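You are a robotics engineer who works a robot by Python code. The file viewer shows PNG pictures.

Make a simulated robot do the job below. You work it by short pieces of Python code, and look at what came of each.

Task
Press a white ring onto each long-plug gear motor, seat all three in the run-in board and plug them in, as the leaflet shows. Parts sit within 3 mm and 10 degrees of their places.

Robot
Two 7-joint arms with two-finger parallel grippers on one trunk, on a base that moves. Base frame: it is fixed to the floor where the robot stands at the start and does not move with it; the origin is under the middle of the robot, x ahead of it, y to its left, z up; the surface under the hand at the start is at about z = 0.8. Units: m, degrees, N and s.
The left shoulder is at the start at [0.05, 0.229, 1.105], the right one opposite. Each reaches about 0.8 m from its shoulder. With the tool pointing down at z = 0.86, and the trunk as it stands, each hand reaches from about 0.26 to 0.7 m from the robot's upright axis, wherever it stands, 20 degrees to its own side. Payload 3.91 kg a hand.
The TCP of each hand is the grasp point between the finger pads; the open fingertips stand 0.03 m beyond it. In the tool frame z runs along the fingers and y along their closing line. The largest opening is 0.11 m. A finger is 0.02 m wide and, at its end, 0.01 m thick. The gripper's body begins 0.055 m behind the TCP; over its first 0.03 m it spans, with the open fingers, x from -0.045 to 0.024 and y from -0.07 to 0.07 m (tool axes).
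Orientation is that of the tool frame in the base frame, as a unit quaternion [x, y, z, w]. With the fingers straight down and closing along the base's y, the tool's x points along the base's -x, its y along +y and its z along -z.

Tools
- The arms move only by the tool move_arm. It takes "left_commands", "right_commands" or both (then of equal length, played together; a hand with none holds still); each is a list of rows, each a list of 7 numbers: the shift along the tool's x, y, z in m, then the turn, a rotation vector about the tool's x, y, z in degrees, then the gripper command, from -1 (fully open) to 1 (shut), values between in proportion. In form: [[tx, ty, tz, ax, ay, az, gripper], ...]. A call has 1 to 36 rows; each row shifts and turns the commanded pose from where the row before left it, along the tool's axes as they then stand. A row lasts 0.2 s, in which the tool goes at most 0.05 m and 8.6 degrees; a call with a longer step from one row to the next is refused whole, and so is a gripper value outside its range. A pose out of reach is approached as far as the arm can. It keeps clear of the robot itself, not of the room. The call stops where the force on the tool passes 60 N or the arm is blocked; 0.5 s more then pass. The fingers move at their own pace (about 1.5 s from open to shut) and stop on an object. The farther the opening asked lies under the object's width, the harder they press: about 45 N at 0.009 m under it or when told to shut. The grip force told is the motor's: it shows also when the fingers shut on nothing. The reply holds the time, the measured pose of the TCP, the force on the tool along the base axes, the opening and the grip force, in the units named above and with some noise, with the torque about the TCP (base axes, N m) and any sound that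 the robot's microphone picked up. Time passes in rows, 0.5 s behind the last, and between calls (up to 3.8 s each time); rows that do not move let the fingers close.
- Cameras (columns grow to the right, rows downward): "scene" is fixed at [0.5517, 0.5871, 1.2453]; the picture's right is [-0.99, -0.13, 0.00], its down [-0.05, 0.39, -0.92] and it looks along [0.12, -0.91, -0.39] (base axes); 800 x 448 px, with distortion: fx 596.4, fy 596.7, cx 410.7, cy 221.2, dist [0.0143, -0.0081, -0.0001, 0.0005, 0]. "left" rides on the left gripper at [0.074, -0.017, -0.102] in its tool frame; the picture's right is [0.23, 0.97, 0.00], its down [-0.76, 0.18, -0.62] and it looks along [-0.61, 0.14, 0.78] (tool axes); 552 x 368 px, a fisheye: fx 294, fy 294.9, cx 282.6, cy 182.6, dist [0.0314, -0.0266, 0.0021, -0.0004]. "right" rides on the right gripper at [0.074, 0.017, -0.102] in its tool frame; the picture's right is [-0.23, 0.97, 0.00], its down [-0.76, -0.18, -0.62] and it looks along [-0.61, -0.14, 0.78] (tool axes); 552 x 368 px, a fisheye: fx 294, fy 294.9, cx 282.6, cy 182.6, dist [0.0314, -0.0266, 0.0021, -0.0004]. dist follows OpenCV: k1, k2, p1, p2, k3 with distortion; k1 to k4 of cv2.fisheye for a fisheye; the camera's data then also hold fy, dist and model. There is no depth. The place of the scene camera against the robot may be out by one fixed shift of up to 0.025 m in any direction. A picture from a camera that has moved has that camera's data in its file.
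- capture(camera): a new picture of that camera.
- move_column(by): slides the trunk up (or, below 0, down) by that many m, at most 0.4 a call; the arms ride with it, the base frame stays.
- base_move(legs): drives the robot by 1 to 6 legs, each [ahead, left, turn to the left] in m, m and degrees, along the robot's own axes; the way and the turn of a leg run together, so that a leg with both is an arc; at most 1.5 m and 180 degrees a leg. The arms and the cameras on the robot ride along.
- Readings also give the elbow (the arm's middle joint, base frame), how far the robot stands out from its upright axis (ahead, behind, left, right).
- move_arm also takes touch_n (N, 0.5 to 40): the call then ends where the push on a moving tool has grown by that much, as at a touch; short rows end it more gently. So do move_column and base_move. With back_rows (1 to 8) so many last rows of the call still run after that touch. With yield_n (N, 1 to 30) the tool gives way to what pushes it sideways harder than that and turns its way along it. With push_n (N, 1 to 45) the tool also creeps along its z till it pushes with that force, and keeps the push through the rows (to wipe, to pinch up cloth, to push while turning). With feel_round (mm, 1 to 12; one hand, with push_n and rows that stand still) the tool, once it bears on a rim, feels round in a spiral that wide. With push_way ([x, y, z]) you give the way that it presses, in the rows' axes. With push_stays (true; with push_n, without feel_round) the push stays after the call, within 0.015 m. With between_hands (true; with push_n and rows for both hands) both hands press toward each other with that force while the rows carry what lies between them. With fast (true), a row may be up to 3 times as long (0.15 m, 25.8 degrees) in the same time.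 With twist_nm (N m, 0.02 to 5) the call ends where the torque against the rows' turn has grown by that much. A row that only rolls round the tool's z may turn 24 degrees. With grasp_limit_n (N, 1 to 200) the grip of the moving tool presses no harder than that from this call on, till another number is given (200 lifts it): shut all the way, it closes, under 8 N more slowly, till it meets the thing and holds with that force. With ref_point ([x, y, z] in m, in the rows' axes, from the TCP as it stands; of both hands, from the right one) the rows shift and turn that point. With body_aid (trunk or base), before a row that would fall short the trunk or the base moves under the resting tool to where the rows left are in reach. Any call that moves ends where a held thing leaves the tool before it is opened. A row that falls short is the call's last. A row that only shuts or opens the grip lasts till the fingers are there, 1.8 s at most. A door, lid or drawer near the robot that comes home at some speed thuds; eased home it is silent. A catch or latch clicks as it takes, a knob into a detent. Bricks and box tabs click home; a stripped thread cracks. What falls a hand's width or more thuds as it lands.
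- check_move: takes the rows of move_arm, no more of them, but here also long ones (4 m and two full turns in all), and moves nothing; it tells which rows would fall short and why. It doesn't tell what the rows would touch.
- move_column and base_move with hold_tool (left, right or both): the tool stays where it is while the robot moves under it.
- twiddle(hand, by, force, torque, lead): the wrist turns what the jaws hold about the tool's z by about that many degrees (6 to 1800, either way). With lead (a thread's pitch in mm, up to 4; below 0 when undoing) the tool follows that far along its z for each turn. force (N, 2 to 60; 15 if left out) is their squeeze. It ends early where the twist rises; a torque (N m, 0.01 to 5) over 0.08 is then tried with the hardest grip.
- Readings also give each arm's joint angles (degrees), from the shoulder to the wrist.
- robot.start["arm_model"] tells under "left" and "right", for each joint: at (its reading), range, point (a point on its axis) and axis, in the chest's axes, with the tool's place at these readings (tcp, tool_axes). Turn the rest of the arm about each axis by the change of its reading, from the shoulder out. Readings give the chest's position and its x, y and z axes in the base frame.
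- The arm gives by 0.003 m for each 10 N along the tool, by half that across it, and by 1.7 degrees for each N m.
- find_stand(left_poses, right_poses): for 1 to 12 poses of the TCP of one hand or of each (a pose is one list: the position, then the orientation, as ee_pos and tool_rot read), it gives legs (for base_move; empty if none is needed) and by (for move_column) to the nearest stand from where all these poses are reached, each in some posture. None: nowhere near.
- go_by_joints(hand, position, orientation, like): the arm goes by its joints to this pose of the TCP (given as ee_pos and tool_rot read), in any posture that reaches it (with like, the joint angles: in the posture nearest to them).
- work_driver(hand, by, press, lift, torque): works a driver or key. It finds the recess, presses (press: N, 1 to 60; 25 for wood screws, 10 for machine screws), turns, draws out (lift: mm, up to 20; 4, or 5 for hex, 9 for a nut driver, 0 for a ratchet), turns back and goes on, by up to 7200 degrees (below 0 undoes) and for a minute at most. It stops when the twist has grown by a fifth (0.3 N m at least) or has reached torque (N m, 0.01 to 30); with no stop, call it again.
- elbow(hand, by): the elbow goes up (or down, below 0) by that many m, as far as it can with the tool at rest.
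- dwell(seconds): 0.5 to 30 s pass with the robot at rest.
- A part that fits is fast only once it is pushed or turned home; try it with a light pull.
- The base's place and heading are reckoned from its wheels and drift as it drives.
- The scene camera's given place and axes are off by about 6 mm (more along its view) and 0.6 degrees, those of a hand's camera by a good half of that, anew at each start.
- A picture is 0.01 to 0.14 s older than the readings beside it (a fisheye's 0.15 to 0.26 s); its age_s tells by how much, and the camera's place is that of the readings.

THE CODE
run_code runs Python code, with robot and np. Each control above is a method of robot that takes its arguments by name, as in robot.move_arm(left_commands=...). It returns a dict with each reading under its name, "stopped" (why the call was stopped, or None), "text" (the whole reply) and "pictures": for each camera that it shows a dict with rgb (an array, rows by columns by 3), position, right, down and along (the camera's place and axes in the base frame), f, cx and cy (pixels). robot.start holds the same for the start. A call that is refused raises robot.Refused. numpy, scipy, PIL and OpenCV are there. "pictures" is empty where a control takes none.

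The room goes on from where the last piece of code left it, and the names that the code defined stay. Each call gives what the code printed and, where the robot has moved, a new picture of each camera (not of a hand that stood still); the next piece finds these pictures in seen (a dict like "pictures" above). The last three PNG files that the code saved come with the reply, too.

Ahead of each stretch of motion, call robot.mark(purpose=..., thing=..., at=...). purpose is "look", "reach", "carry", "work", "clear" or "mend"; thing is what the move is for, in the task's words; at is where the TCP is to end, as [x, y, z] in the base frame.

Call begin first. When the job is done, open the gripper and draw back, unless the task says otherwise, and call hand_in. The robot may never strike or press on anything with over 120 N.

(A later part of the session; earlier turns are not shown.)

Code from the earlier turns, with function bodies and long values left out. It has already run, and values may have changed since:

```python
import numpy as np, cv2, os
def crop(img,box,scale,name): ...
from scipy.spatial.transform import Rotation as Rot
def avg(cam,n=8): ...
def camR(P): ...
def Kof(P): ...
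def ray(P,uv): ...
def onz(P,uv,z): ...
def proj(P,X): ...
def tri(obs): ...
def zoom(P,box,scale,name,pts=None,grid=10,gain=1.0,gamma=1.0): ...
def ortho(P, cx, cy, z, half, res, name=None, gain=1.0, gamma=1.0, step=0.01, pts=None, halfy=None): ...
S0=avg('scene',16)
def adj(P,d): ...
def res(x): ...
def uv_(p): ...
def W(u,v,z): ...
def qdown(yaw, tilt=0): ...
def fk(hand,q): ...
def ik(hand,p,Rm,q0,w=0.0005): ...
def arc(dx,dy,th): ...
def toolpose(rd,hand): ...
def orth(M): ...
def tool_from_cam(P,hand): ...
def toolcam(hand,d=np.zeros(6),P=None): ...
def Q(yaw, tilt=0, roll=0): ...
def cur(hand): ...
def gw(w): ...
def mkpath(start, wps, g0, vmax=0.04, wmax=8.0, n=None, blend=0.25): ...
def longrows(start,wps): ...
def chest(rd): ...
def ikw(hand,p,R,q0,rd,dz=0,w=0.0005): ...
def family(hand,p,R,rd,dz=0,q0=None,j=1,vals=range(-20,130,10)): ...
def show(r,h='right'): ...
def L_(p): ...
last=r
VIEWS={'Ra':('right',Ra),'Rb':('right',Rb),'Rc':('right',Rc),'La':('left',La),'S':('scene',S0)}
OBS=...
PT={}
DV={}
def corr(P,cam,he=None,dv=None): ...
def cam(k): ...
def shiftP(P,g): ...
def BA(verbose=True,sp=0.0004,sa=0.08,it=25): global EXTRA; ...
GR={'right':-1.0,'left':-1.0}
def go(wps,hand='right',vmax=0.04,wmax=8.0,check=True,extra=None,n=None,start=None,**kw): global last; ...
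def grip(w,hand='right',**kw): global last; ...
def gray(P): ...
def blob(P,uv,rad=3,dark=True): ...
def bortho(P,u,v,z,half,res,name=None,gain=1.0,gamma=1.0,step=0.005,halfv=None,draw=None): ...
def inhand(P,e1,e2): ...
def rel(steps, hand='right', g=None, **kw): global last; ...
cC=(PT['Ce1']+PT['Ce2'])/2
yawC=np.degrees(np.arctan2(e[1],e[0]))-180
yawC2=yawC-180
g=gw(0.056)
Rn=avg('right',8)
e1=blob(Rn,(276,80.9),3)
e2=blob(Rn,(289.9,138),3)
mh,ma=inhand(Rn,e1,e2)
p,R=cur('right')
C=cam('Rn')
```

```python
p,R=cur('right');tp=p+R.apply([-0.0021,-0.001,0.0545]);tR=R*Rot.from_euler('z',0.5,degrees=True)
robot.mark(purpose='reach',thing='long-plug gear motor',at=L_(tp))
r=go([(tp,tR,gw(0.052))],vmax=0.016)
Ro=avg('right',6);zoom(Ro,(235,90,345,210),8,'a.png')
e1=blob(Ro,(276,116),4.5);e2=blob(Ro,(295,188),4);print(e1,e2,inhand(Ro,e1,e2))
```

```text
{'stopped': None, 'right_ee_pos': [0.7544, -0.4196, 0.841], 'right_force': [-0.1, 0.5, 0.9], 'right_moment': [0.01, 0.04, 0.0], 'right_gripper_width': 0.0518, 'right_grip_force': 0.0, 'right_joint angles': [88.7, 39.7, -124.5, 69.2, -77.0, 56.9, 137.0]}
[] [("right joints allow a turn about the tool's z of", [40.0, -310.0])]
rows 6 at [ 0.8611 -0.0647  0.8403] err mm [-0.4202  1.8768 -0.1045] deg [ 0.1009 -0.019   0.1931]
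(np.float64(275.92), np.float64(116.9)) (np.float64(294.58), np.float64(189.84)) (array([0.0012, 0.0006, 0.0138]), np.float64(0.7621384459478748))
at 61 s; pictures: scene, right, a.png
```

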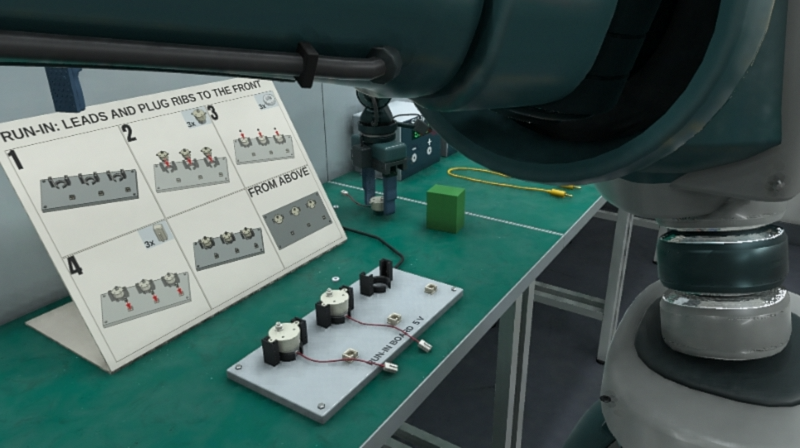

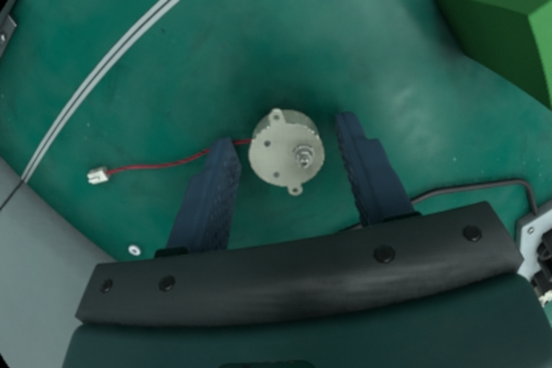

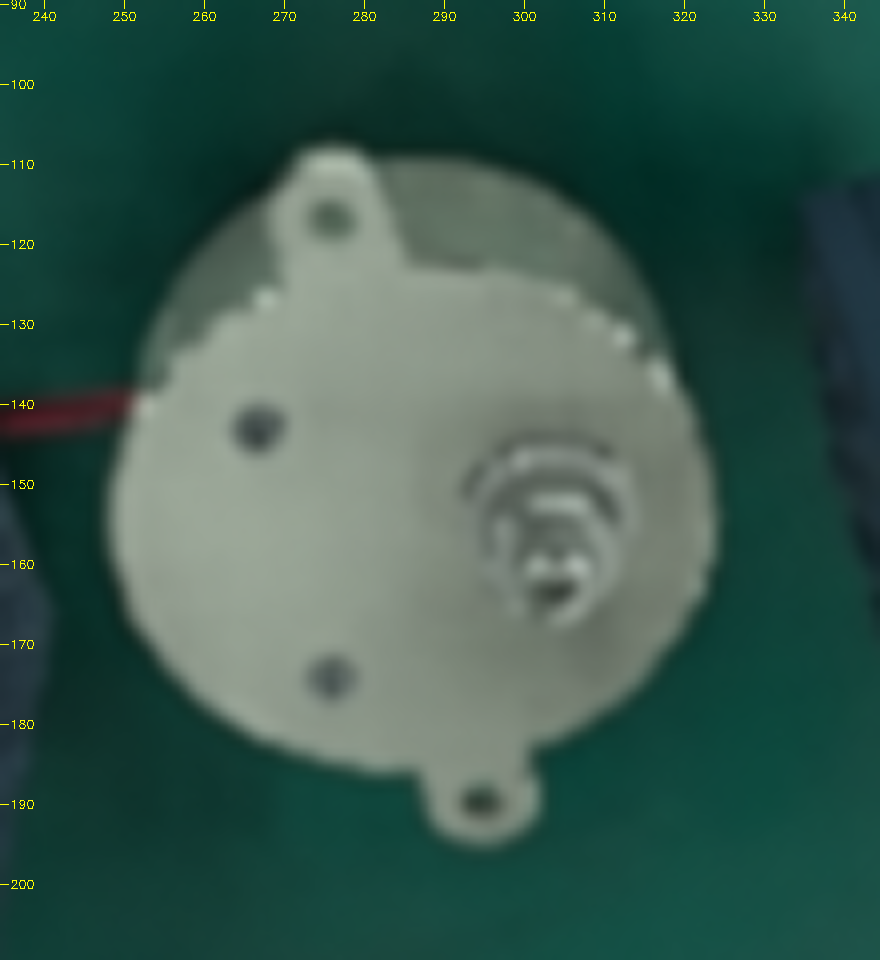

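```python
Ro=avg('right',6)
r=rel([(0,0,0.002),(0,0,0)],g=[gw(0.045),gw(0.04)])
r=grip(0.0)
H3=np.array([0.6929,0.1754]);yp=-89.7-0.7
p,R=cur('right');b=uv_(p)
robot.mark(purpose='carry',thing='long-plug gear motor',at=L_(W(H3[0],H3[1],0.856)))
w=[(W(b[0],b[1],0.965),R,1),(W(0.80,-0.05,0.995),Q(yawC2+25),1),(W(0.69,0.06,1.0),Q(-180),1),(W(0.648,0.172,0.965),Q(yp),1)]
r=go(w,vmax=0.03,wmax=8)
r=go([(W(0.648,0.174,0.92),Q(yp),1),(W(0.676,0.174,0.896),Q(yp),1),(W(H3[0],H3[1]-0.001,0.886),Q(yp),1)],vmax=0.014) if r else None
```

```text
{'stopped': None, 'right_ee_pos': [0.7553, -0.4191, 0.8419], 'right_force': [0.3, 0.0, 0.6], 'right_moment': [0.01, -0.02, 0.04], 'right_gripper_width': 0.0401, 'right_grip_force': 0.1, 'right_joint angles': [89.0, 39.9, -124.6, 69.9, -77.3, 56.9, 137.4]}
[] [("right joints allow a turn about the tool's z of", [40.0, -310.0])]
at [ 0.8595 -0.0656  0.8409] moved mm [-1.5762 -0.9515  0.5389] deg [-0.1007 -0.0097  0.0655]
{'stopped': None, 'right_ee_pos': [0.7553, -0.4191, 0.842], 'right_force': [-0.1, -0.4, 0.5], 'right_moment': [0.03, -0.02, 0.01], 'right_gripper_width': 0.0333, 'right_grip_force': 45.0, 'right_joint angles': [89.0, 39.9, -124.6, 70.0, -77.3, 56.9, 137.4]}
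[] [('left_mean force', [-0.01, -0.22, 0.36]), ('right_mean force', [-0.09, -0.19, 0.01]), ("right joints allow a turn about the tool's z of", [40.0, -310.0])]
{'stopped': None, 'right_ee_pos': [0.6628, -0.1168, 0.9666], 'right_force': [0.1, -0.6, -0.5], 'right_moment': [0.01, -0.04, 0.02], 'right_gripper_width': 0.0333, 'right_grip_force': 45.1, 'right_joint angles': [104.6, 28.0, -114.8, 124.2, -89.0, 68.1, 5.0]}
[] [("right joints allow a turn about the tool's z of", [180.0, -170.0])]
rows 32 at [0.6503 0.1718 0.9671] err mm [ 2.2802 -0.2112  2.1409] deg [ 0.0546 -0.0027 -0.2946]
{'stopped': None, 'right_ee_pos': [0.7025, -0.1316, 0.8866], 'right_force': [-0.2, -0.3, -0.2], 'right_moment': [0.02, 0.03, 0.01], 'right_gripper_width': 0.0333, 'right_grip_force': 44.6, 'right_joint angles': [94.5, 23.9, -120.5, 110.5, -96.5, 61.8, -1.4]}
[] [("right joints allow a turn about the tool's z of", [170.0, -170.0])]
rows 10 at [0.6937 0.1741 0.8862] err mm [ 0.7529 -0.2837  0.1608] deg [0.0644 0.0341 0.1229]
at 72 s; pictures: scene, right
```

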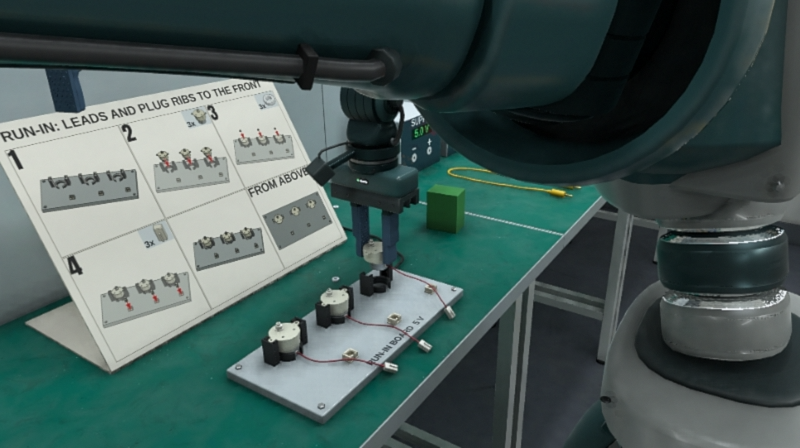

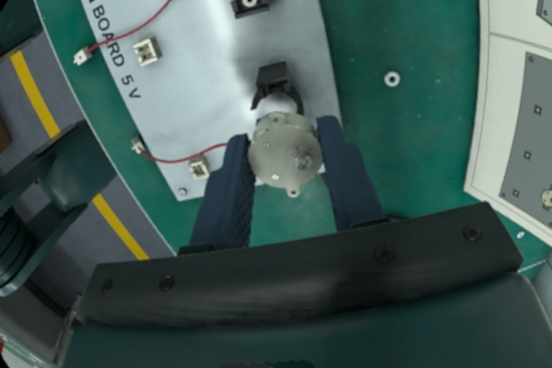

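```python
Rp=avg('right',8);Sp=avg('scene',6);VIEWS['Rp']=('right',Rp);C=cam('Rp')
for k in ('ring1','h3Lbf','h3Lbr','h3Ltf','h3Ltr','s2c','h2Rtf','h2Rtr','screw_fr','corner_fr','ring2'):print(k,proj(C,PT[k]))
zoom(Rp,(215,0,345,210),7,'a.png',gamma=0.6);zoom(Rp,(60,20,230,215),7,'b.png');zoom(Rp,(372,60,412,98),20,'c.png',grid=5)
```

```text
ring1 [391.2949  78.9588]
h3Lbf [260.2641  67.6049]
h3Lbr [283.886   61.3139]
h3Ltf [254.4187  83.4697]
h3Ltr [284.4492  76.0688]
s2c [144.8993  51.9152]
h2Rtf [236.4041  19.5353]
h2Rtr [266.8941  10.1614]
screw_fr [182.8294 191.8533]
corner_fr [178.5212 200.9295]
ring2 [519.4016 234.0532]
at 72 s; pictures: a.png, b.png, c.png
```

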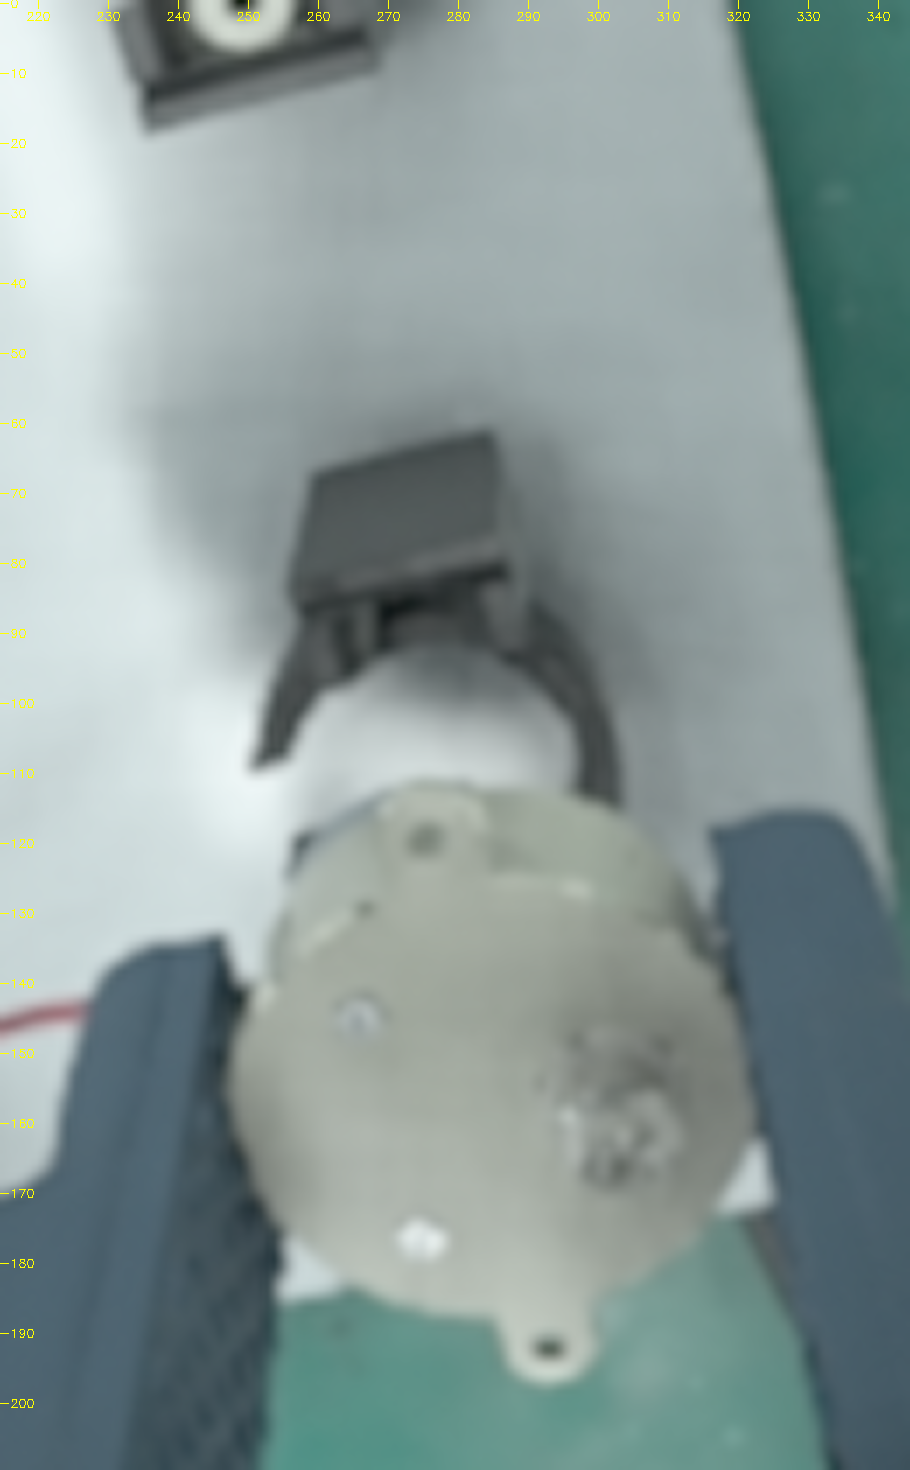

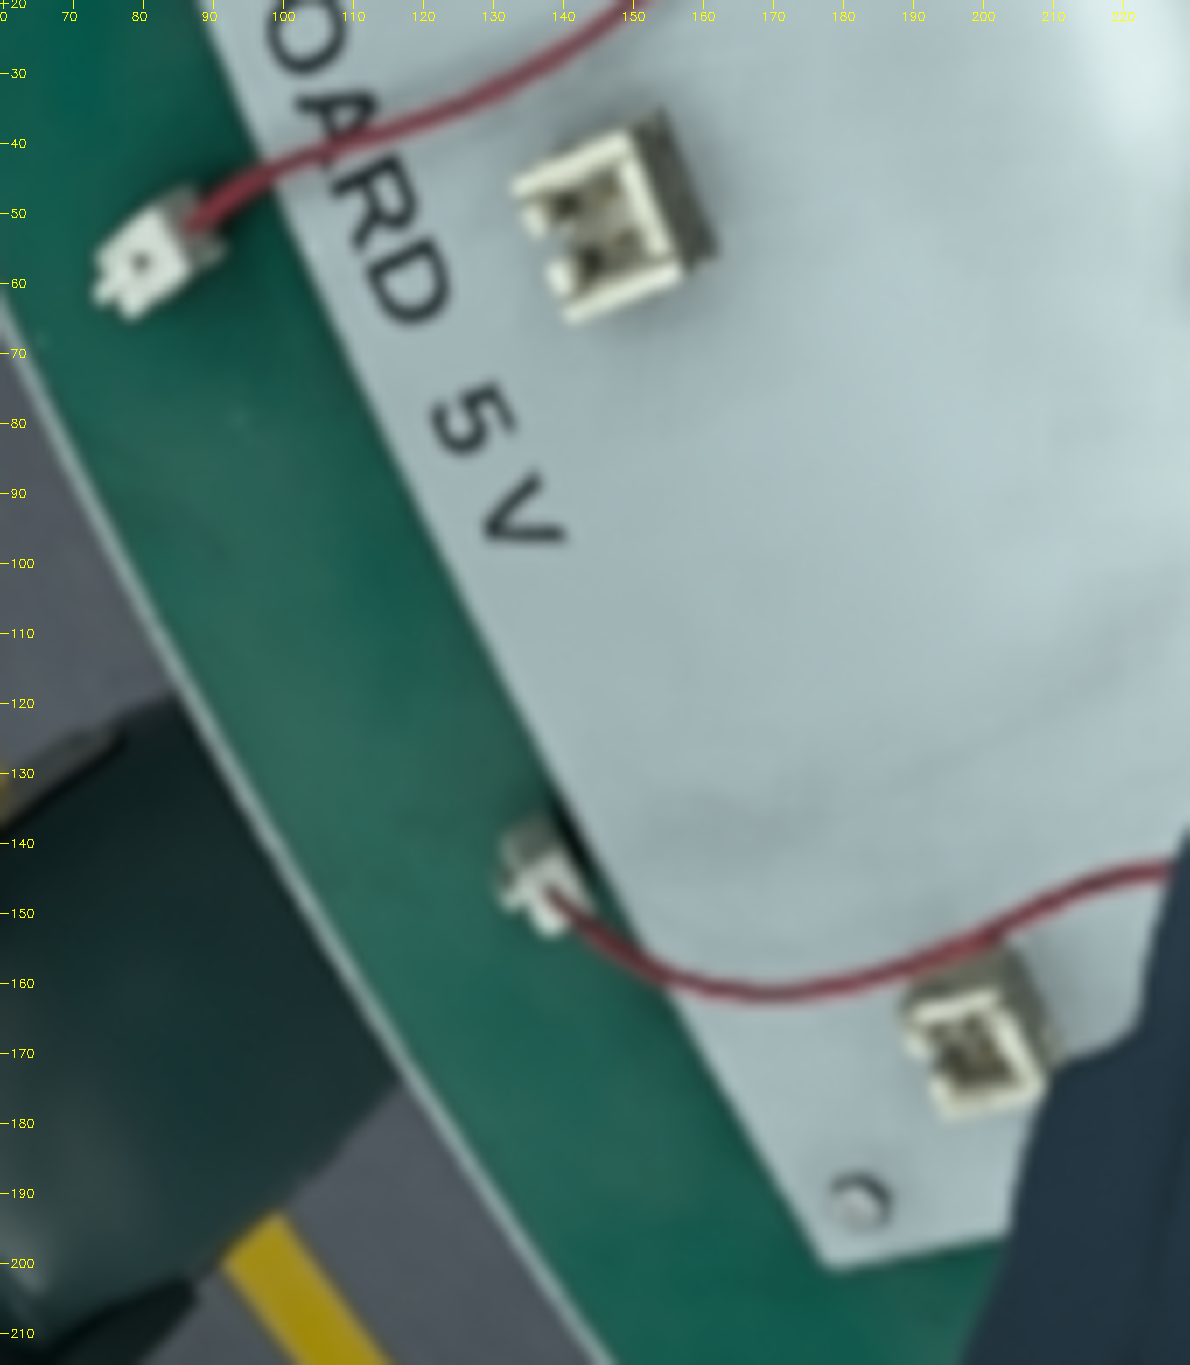

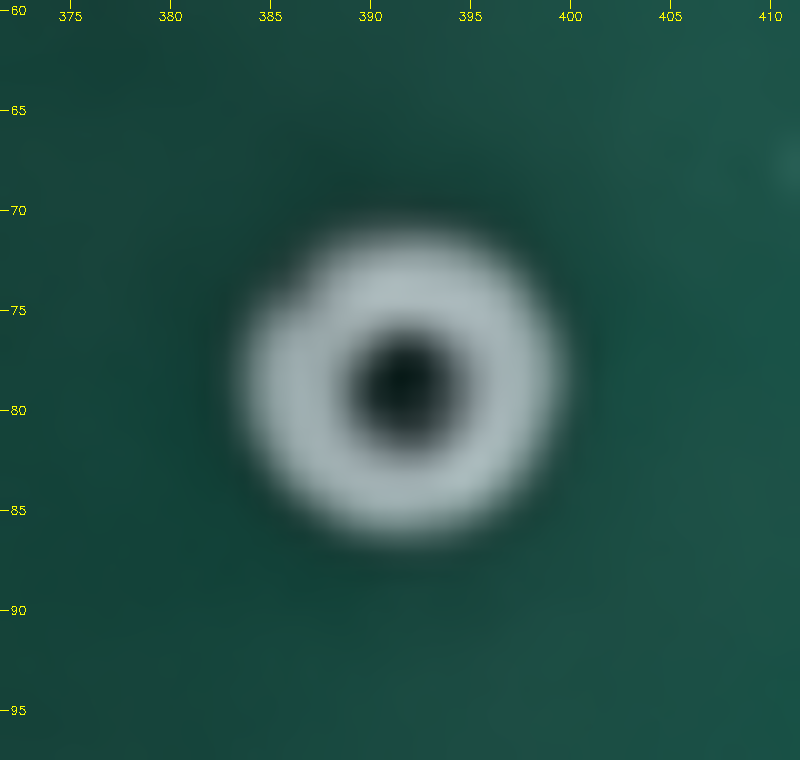

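```python
OBS['ring1']['Rp']=(391.7,78.9);OBS['h3Lbf']['Rp']=(259,67.2);OBS['h3Lbr']['Rp']=(285,61);OBS['h3Ltf']['Rp']=(255.5,83.5);OBS['s2c']['Rp']=(144.8,51.8)
OBS['h2Rtf']['Rp']=(235.5,19);OBS['h2Rtr']['Rp']=(269,9.5);OBS['screw_fr']['Rp']=(182.5,191.3);OBS['corner_fr']['Rp']=(177.7,201.2);OBS['ring2']['Rp']=blob(Rp,(520,234.5),5,False)
OBS['s3c']={'Rp':(198.7,170),'Rc':(56.5,143.5),'S':(430.5,286.7)}
# scene picks of the posts are coarse, drop the two worst
print(OBS['ring2']['Rp'])
BA(sp=0.001,sa=0.12,verbose=False)
for k in PT:
    if k[:2] in ('h3','h2','s1','s2','s3','ri'): print(k,uv_(PT[k]))
C=cam('Rp');p,R=C['tool'];print(DV['Rp'])
e1=blob(Rp,(275.3,119.4),3);e2=blob(Rp,(292.9,192.1),3);print(e1,e2,inhand(Rp,e1,e2))
mh,ma=inhand(Rp,e1,e2);print('motor',uv_(p+R@mh),'tool x',uv_(R[:,0]),'z',uv_(R[:,2]),'ear dir',uv_(R@[np.cos(np.radians(ma)),np.sin(np.radians(ma)),0]))
print('h3 left base',uv_(onz(C,OBS['h3Lbr']['Rp'],0.8112)),uv_(onz(C,OBS['h3Lbf']['Rp'],0.8112)))
zoom(Sp,(380,260,490,360),10,'a.png')
```

```text
(np.float64(519.97), np.float64(234.5))
cost 135.5233555647032 HE right [-0.0001 -0.0019  0.0012 -0.4651  0.2107  0.107 ] sd [0.0003 0.0002 0.0009 0.0597 0.0695 0.0799] 
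left [-0.0013  0.0004 -0.0003  0.1493  0.2696  0.2837] scene [-0.001  -0.0051 -0.0182  0.4289 -0.2415  0.5331] extra [ 0.008  -0.0015  0.31    0.0095  0.0008  0.0298]
ring1 [0.7679 0.1749 0.8019]
ring2 [ 0.9493 -0.0463  0.8013]
ring3 [ 1.0254 -0.0444  0.7991]
h2Rtf [0.6848 0.2371 0.8415]
h2Rtr [0.7007 0.2373 0.8417]
h3Lbf [0.6852 0.2033 0.8128]
h3Lbr [0.7008 0.203  0.8122]
s1c [0.6222 0.3247 0.8186]
h2Lbr [0.7004 0.2921 0.8112]
h2Lbf [0.6848 0.2927 0.8119]
h2Rbf [0.6849 0.2375 0.811 ]
h3Ltr [0.7008 0.2031 0.8423]
h3Ltf [0.6851 0.2031 0.8427]
s2c [0.6227 0.2349 0.8182]
s3c [0.6232 0.1448 0.8178]
[-0.0004 -0.0001 -0.0007 -0.0116 -0.0438  0.0354]
(np.float64(275.16), np.float64(119.57)) (np.float64(293.03), np.float64(192.24)) (array([ 0.0003, -0.0002,  0.0132]), np.float64(1.4011211851086827))
motor [0.6931 0.1741 0.8723] tool x [0.0043 1.     0.0009] z [-0.0002  0.0009 -1.    ] ear dir [0.0287 0.9996 0.0009]
h3 left base [0.7008 0.2028 0.8112] [0.6848 0.2028 0.8112]
at 72 s; pictures: a.png
```

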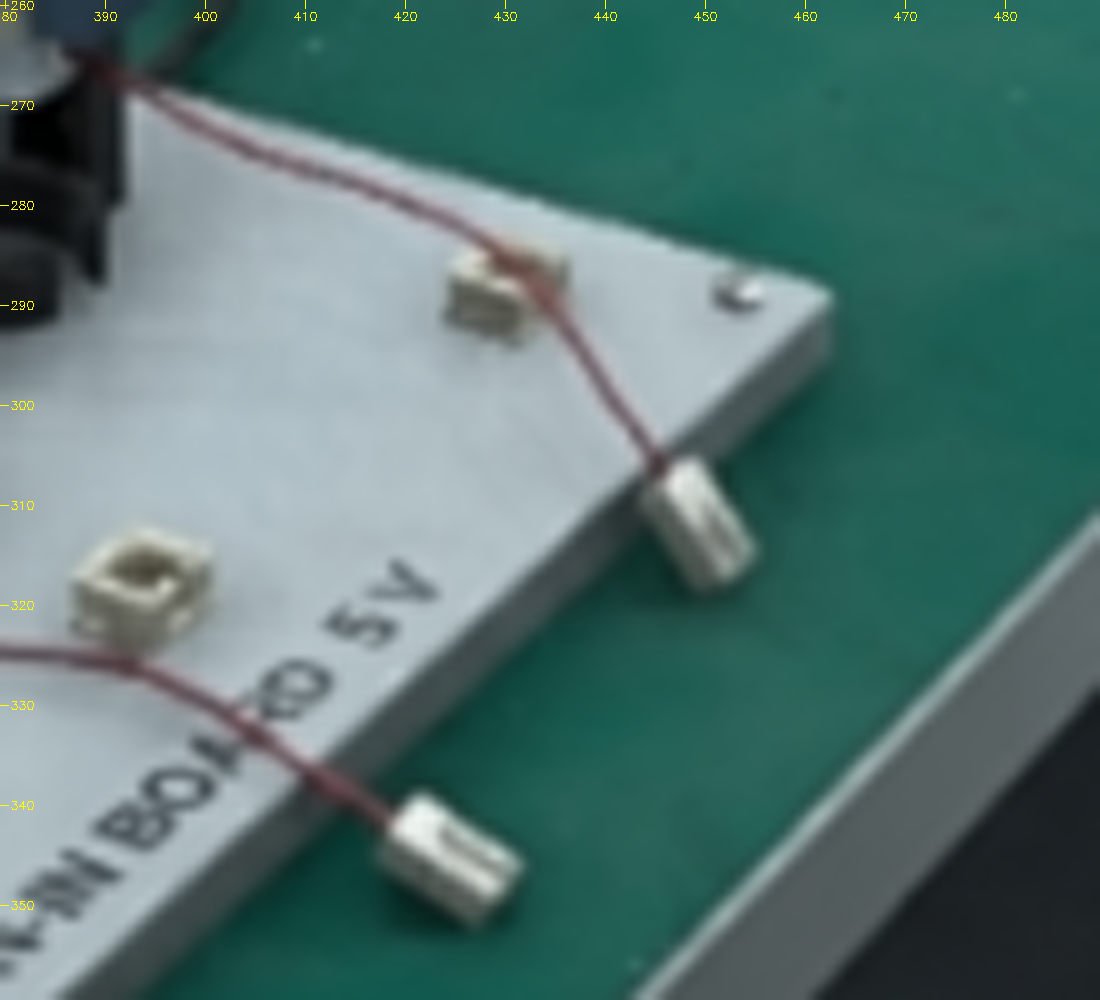

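```python
def relr(steps,hand='right',g=None,**kw):
    # steps: (du,dv,dz[,ru,rv,rz in deg]) in bench axes
    global last
    p,R0_=cur(hand); R=R0_; g=GR[hand] if g is None else g
    gs=g if isinstance(g,list) else [g]*len(steps); rows=[]
    for s,gg in zip(steps,gs):
        w=W(*s[3:6]) if len(s)>3 else np.zeros(3); wl=R.inv().apply(w)
        rows.append(L_(np.r_[R.inv().apply(W(*s[:3])),wl,gg])); R=R*Rot.from_rotvec(np.radians(wl))
    r=robot.move_arm(**{hand+'_commands':rows},**kw);last=r;GR[hand]=gs[-1];show(r,hand)
    p2,R2=cur(hand);print('at',uv_(p2),'moved mm',uv_(p2-p)*1000,'deg',uv_(np.degrees((R2*R0_.inv()).as_rotvec())))
    return r
robot.mark(purpose='work',thing='long-plug gear motor',at=L_(W(0.693,0.1755,0.854)))
r=relr([(-0.0002,0.0007,-0.003,0,0,1.0),(0,0.0005,-0.004,0,0,0.9)]+[(0,0,-0.0045)]*4+[(0,0,-0.002)]*8,touch_n=10)
```

```text
{'stopped': "stopped in row 13 (right hand): the force on the tool changed by as much as was asked; the commanded pose now lies on the row's line, as far along as the tool got", 'right_ee_pos': [0.7028, -0.1292, 0.8557], 'right_force': [0.2, -0.6, 1.1], 'right_moment': [0.01, 0.03, -0.01], 'right_gripper_width': 0.0333, 'right_grip_force': 45.1, 'right_joint angles': [90.5, 22.4, -122.1, 107.6, -100.2, 59.5, -2.5]}
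[] [("right joints allow a turn about the tool's z of", [180.0, -170.0]), ('stopped in row 13 (right hand)', "the force on the tool changed by as much as was asked; the commanded pose now lies on the row's line, as far along as the tool got")]
at [0.6928 0.1747 0.8551] moved mm [ -0.8896   0.6839 -31.1985] deg [-0.1769 -0.0999  1.9296]
at 75 s; pictures: scene, right
```

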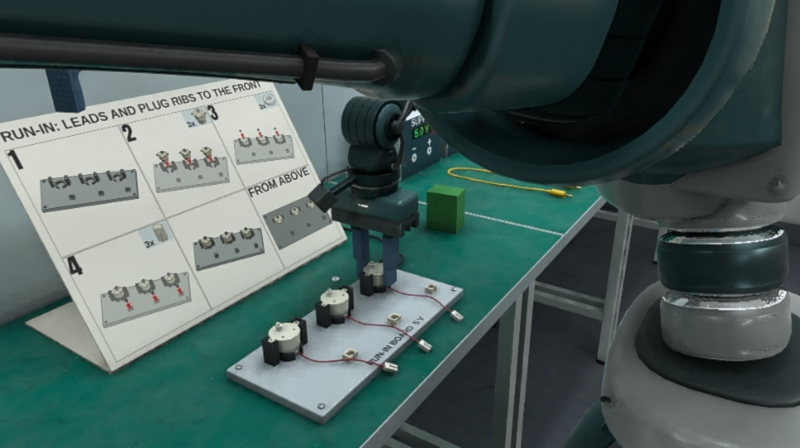

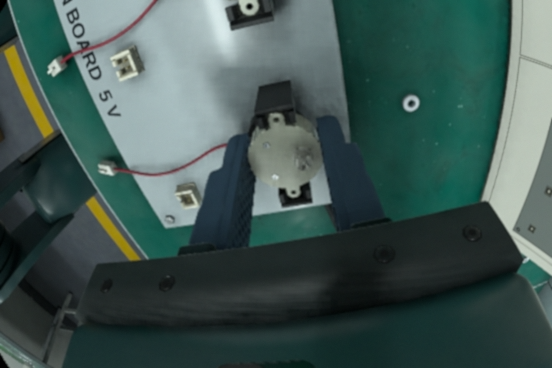

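```python
Rq=avg('right',8);Sq=avg('scene',6);VIEWS['Rq']=('right',Rq)
zoom(Rq,(215,0,345,215),6,'a.png',gamma=0.6);zoom(Sq,(350,250,480,335),10,'b.png',gamma=0.7)
robot.mark(purpose='clear',thing='long-plug gear motor',at=L_(W(0.693,0.175,0.895)))
r=rel([(0,0,0),(0,0,0),(0,0,0.003)],g=[gw(0.05)]*3)
robot.mark(purpose='reach',thing='white ring',at=L_(W(0.768,0.175,0.831)))
r=go([(W(0.693,0.175,0.897),Q(-89.7),gw(0.05)),(W(0.765,0.175,0.895),Q(-89.7),gw(0.028)),(W(0.768,0.175,0.843),Q(-89.7),gw(0.026))],vmax=0.02)
```

```text
{'stopped': None, 'right_ee_pos': [0.7016, -0.1311, 0.8559], 'right_force': [0.5, 0.0, 0.3], 'right_moment': [-0.01, -0.01, -0.02], 'right_gripper_width': 0.0505, 'right_grip_force': 0.0, 'right_joint angles': [90.7, 22.7, -122.1, 108.1, -100.1, 59.7, -2.5]}
[] [("right joints allow a turn about the tool's z of", [180.0, -170.0])]
at [0.6944 0.1732 0.8554] moved mm [ 1.5594 -1.4847  0.3252] deg [ 0.1055  0.0493 -0.0161]
{'stopped': None, 'right_ee_pos': [0.7716, -0.1607, 0.8431], 'right_force': [-0.2, -0.6, 0.1], 'right_moment': [-0.01, -0.01, 0.01], 'right_gripper_width': 0.0273, 'right_grip_force': 0.1, 'right_joint angles': [87.1, 19.5, -119.3, 89.8, -92.9, 59.8, -17.1]}
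[] [("right joints allow a turn about the tool's z of", [190.0, -150.0])]
rows 11 at [0.7672 0.1763 0.8415] err mm [-0.8253  1.282  -1.486 ] deg [ 0.0076  0.1502 -0.1073]
at 79 s; pictures: scene, right, a.png, b.png
```

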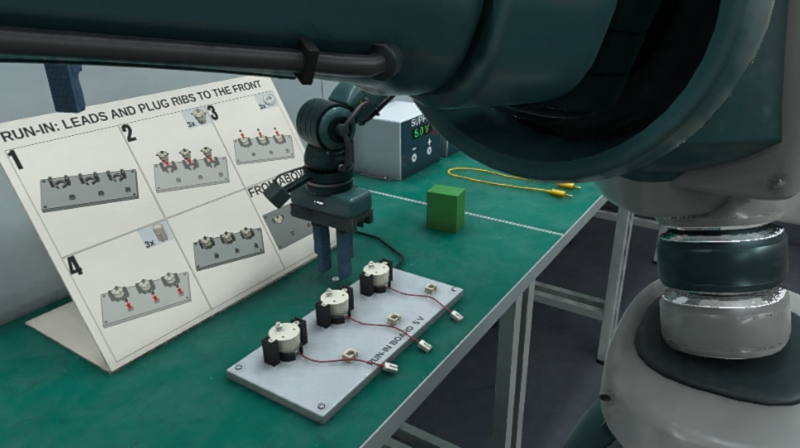

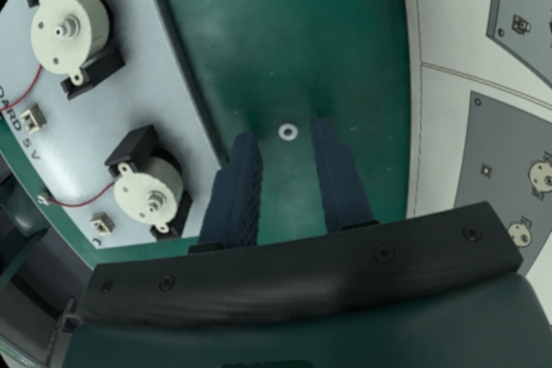

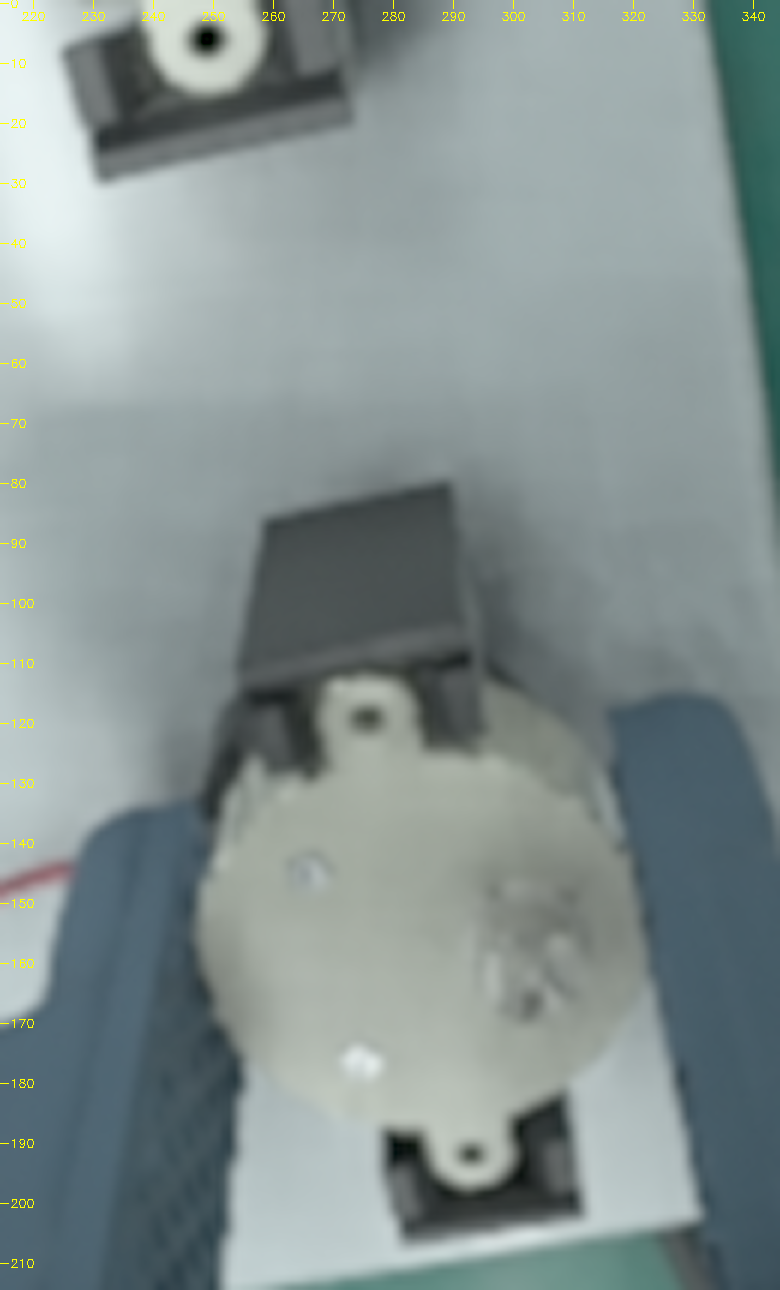

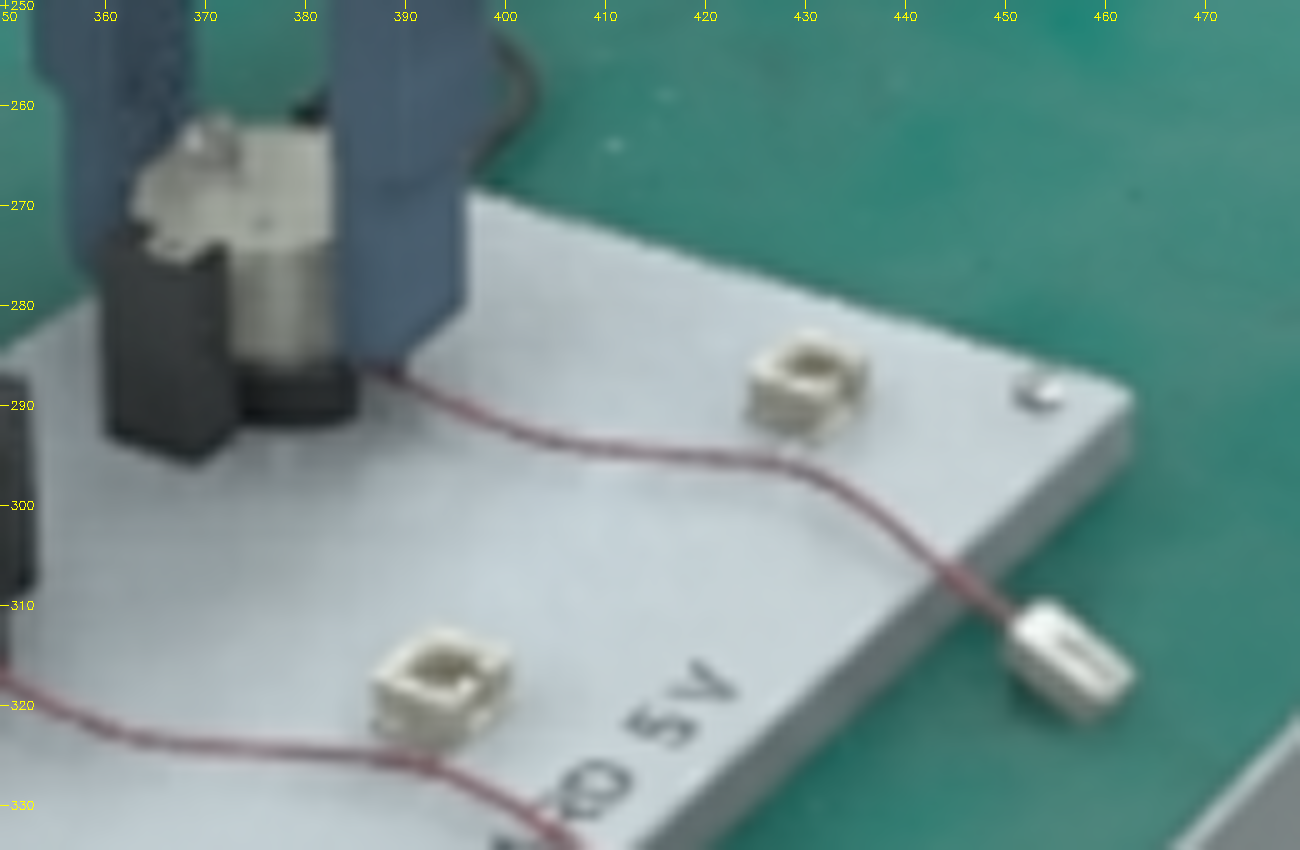

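```python
Rr=avg('right',8);Sr=avg('scene',8);VIEWS['Rr']=('right',Rr);C=cam('Rr')
for k in ('ring1','h3Lbf','h3Lbr','h3Ltf','h3Ltr','s2c','s3c','h2Rtf','h2Rtr','screw_fr','corner_fr'):print(k,proj(C,PT[k]))
zoom(Rr,(10,0,210,255),6,'a.png',gamma=0.7);zoom(Rr,(440,0,552,260),6,'b.png');zoom(Rr,(235,105,340,175),12,'c.png',grid=5)
```

```text
ring1 [286.6019 133.9458]
h3Lbf [125.5778 133.8564]
h3Lbr [149.1404 126.2802]
h3Ltf [100.4116 166.267 ]
h3Ltr [125.4688 158.431 ]
s2c [ 26.8236 122.4344]
s3c [ 98.6955 228.4268]
h2Rtf [ 65.8362 102.2008]
h2Rtr [90.0567 89.5693]
screw_fr [ 94.8653 243.3206]
corner_fr [ 94.9065 250.0625]
at 79 s; pictures: a.png, b.png, c.png
```

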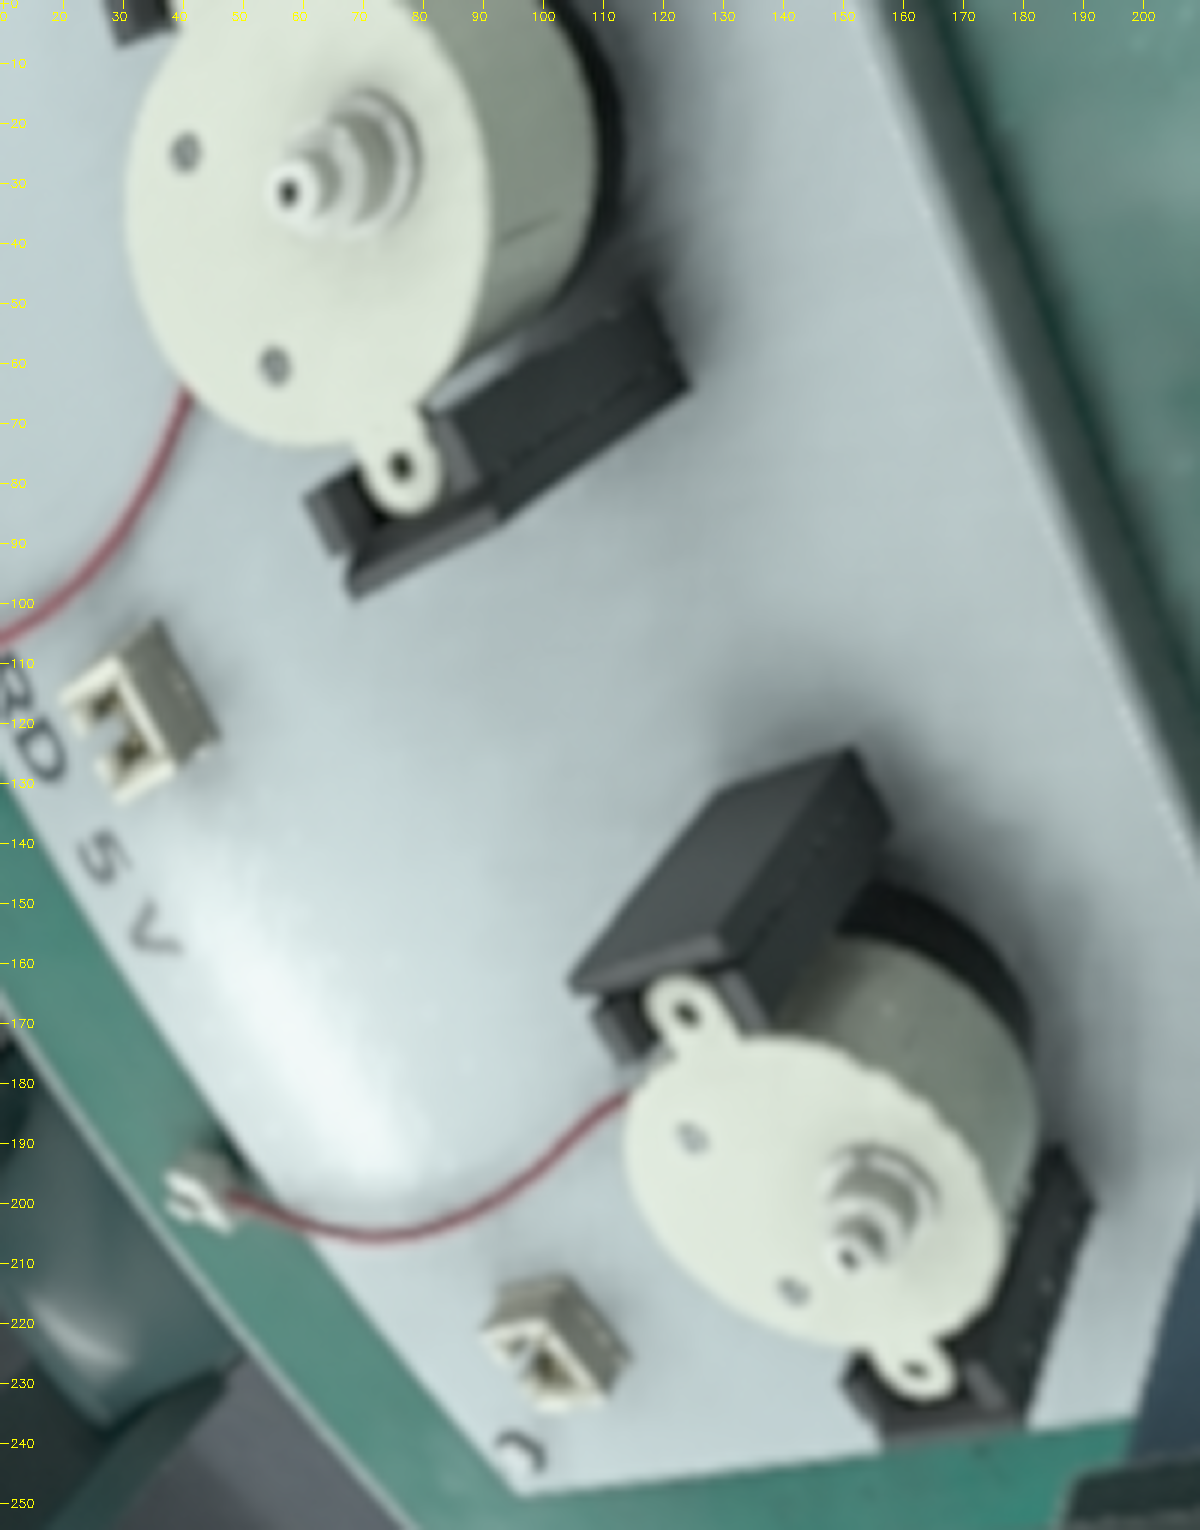

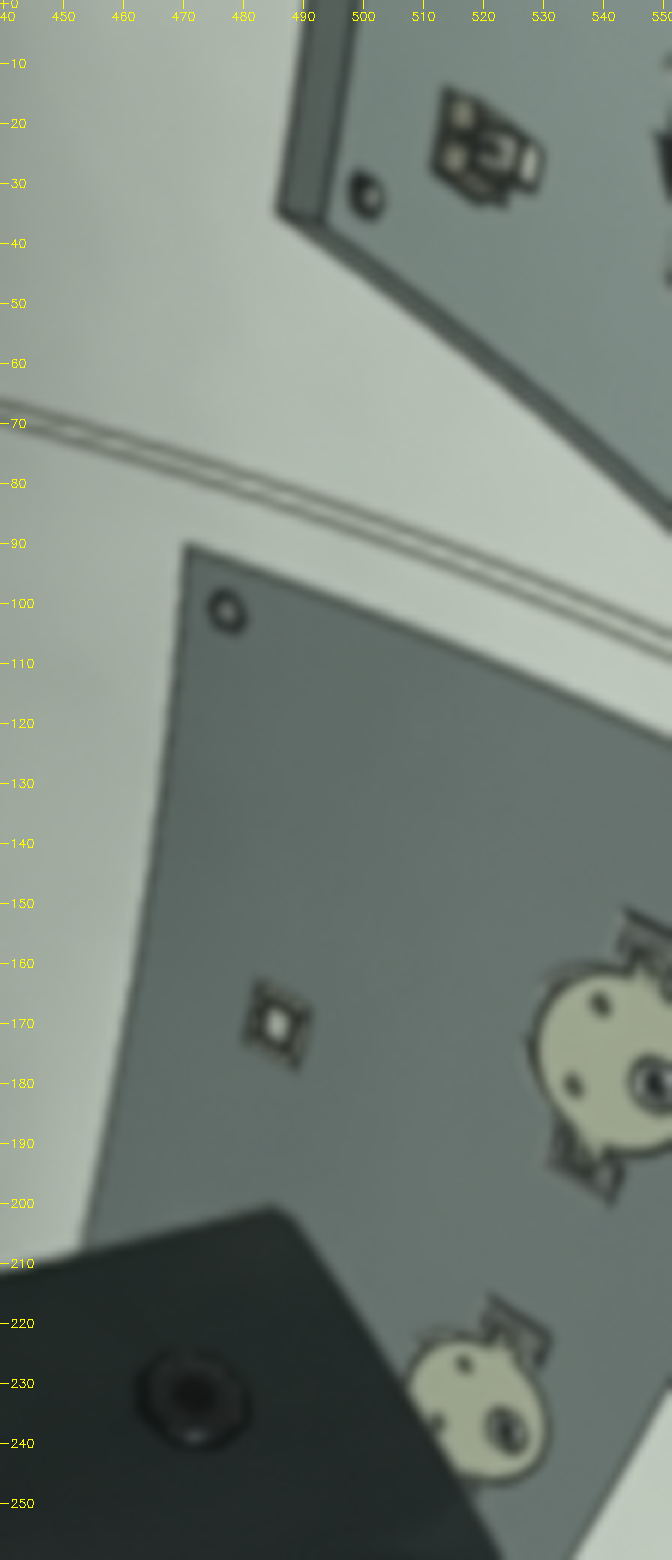

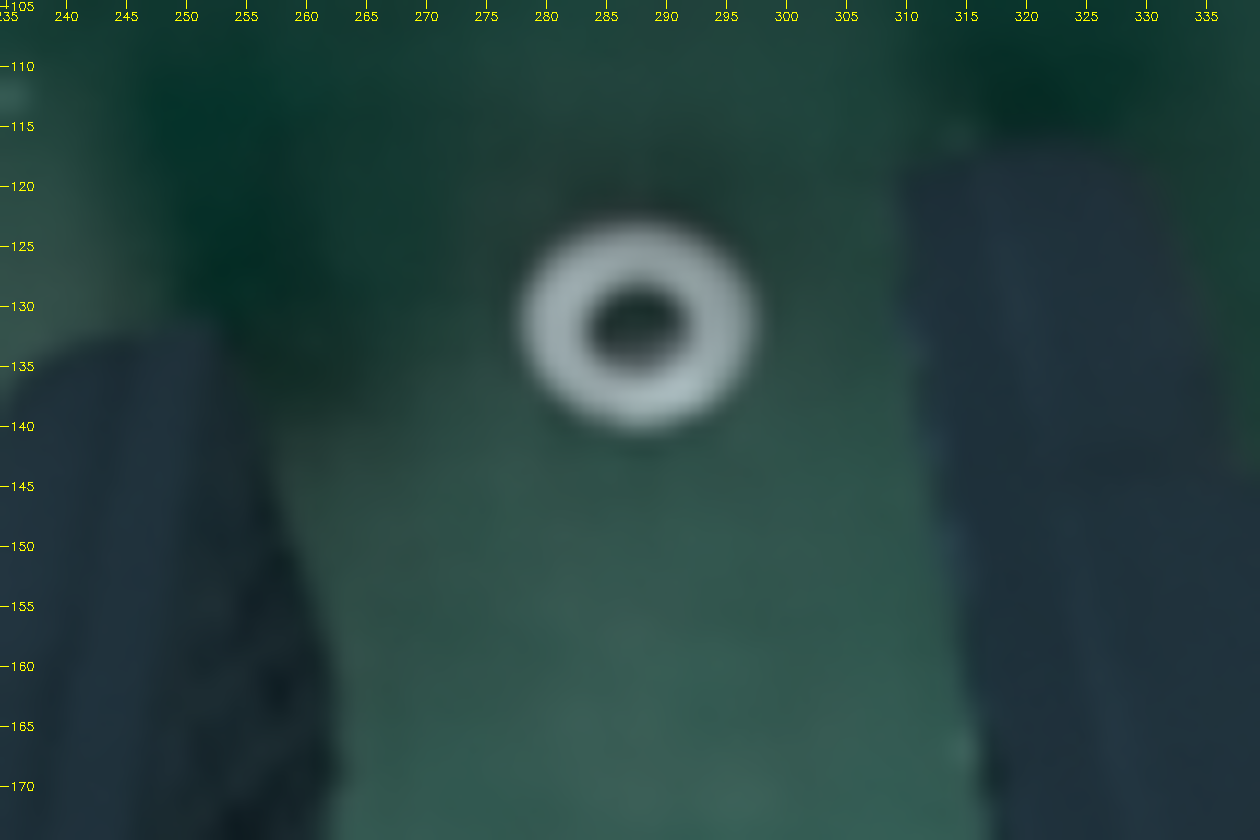

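```python
OBS['ring1']['Rr']=(287.6,131.7);OBS['h3Lbf']['Rr']=(129,131.5);OBS['h3Lbr']['Rr']=(152,123.5);OBS['h3Ltf']['Rr']=(103.8,163);OBS['h3Ltr']['Rr']=(129.3,155.3)
OBS['h2Rtf']['Rr']=(68.5,100);OBS['h2Rtr']['Rr']=(93.3,87.3);OBS['s2c']['Rr']=(29,121);OBS['s3c']['Rr']=(100.5,226.5);OBS['corner_fr']['Rr']=(96.3,249)
OBS['h2Rbr']['Rr']=(124.5,64)
VIEWS['S2']=('scene',Sr)
zoom(Sr,(262,250,400,350),11,'a.png',gamma=0.9,grid=5)
zoom(S0,(325,270,346,286),50,'b.png',grid=1)
OBS['m2sh']={'Rr':blob(Rr,(57.7,31.5),2.5)};OBS['m3sh']={'Rr':blob(Rr,(151,209),2)}
OBS['m2e2']={'Rr':blob(Rr,(76.3,77),3),'Rq':blob(Rq,(249,6),4)};OBS['m3e1']={'Rr':blob(Rr,(124,168.3),2.5)};OBS['m3e2']={'Rr':blob(Rr,(162,227.5),2)}
OBS['h3Lbf']['Rq']=(258.3,86.3);OBS['h3Lbr']['Rq']=(289.8,79.7);OBS['h3Ltf']['Rq']=(253.7,111.5);OBS['h2Rtf']['Rq']=(231,30.3);OBS['h2Rtr']['Rq']=(273.5,19.7);OBS['ring1']['Rq']=blob(Rq,(411,103),3)
OBS['h3Rtf']={'Rq':(281.5,207.3),'Rr':(156.5,241)}
del VIEWS['Rm']
BA(sp=0.001,sa=0.12,verbose=True)
C=cam('Rr');p,R=C['tool']
print('ring',uv_(PT['ring1']),'in tool',R.T@(PT['ring1']-p),'tool',uv_(p), 'm2e2',uv_(PT['m2e2']))
a=onz(C,[(277.8,131.3),(297.5,131.3),(283.2,131.8),(292.1,131.6)],0.802);print('OD',np.linalg.norm(a[0]-a[1]),'ID',np.linalg.norm(a[2]-a[3]))
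```

```text
cost 156.05858679579046 HE right [ 0.     -0.002   0.0012 -0.4746  0.1645  0.0993] sd [0.0003 0.0002 0.0009 0.0577 0.0662 0.0786] 
left [-0.0013  0.0003 -0.0004  0.136   0.2739  0.2751] scene [-0.0008 -0.0048 -0.0178  0.438  -0.2012  0.5401] extra [ 0.0081 -0.0017  0.3106  0.0095  0.0009  0.0298]
finger right [ 0.   0.6 -0.2  0.  -0.2 -0.5  0.1  0.5 -0.1  0.  -0.1 -0.3]
finger left [-0.1  0.2  0.  -0.7 -0.2 -0.1  0.1  0.4]
Ra rms 0.19 [ 0.92  0.58  0.81  0.11 -0.06  0.02] []
Rb rms 0.19 [-0.98 -0.12 -0.21 -0.06  0.03  0.03] []
Rc rms 0.20 [-0.11 -0.98 -0.65 -0.09  0.05  0.32] [('s2c', array([0.3, 0.7]))]
La rms 0.19 [ 2.    0.76  0.92  0.    0.03 -0.04] []
S rms 0.19  [('h2Rtr', array([-0.7, -0.1]))]
R0 rms 0.47 [ 0.36 -0.07 -0.33 -0.08  0.1  -0.05] [('corner_fr', array([1.4, 0.2]))]
L0 rms 0.23 [-0.34  0.07 -0.25 -0.03  0.03  0.01] []
Rd rms 0.08 [-0.13 -0.55 -0.35  0.   -0.13 -0.02] []
Rg rms 0.32 [ 0.69  0.73 -0.    0.14 -0.08 -0.1 ] [('h2Rtr', array([ 0.9, -0. ]))]
Rf rms 0.07 [-0.43 -0.81 -0.12 -0.02  0.01 -0.02] []
Rh rms 0.14 [-1.07  0.11  0.11  0.07  0.05  0.01] []
Ri rms 0.10 [ 0.24 -0.81 -0.59 -0.01  0.05  0.09] []
Rk rms 0.09 [0.28 0.82 0.27 0.05 0.03 0.03] []
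Rl rms 0.14 [ 0.58 -1.23 -0.3   0.15  0.01  0.04] []
Rn rms 0.15 [-0.8   1.28  2.97  0.11 -0.05 -0.18] []
Rp rms 0.20 [-0.27 -0.22 -0.77  0.02  0.    0.04] []
Rq rms 0.15 [ 0.32  0.42 -2.06 -0.08 -0.01  0.01] []
Rr rms 0.17 [-0.89  0.01  1.7  -0.05 -0.03 -0.11] []
ring [0.7678 0.175  0.8021] in tool [-0.0009  0.0015  0.0411] tool [0.7664 0.1759 0.8432] m2e2 [0.6933 0.2443 0.84  ]
OD 0.010713797082488735 ID 0.004843351256428312
at 79 s; pictures: a.png, b.png
```

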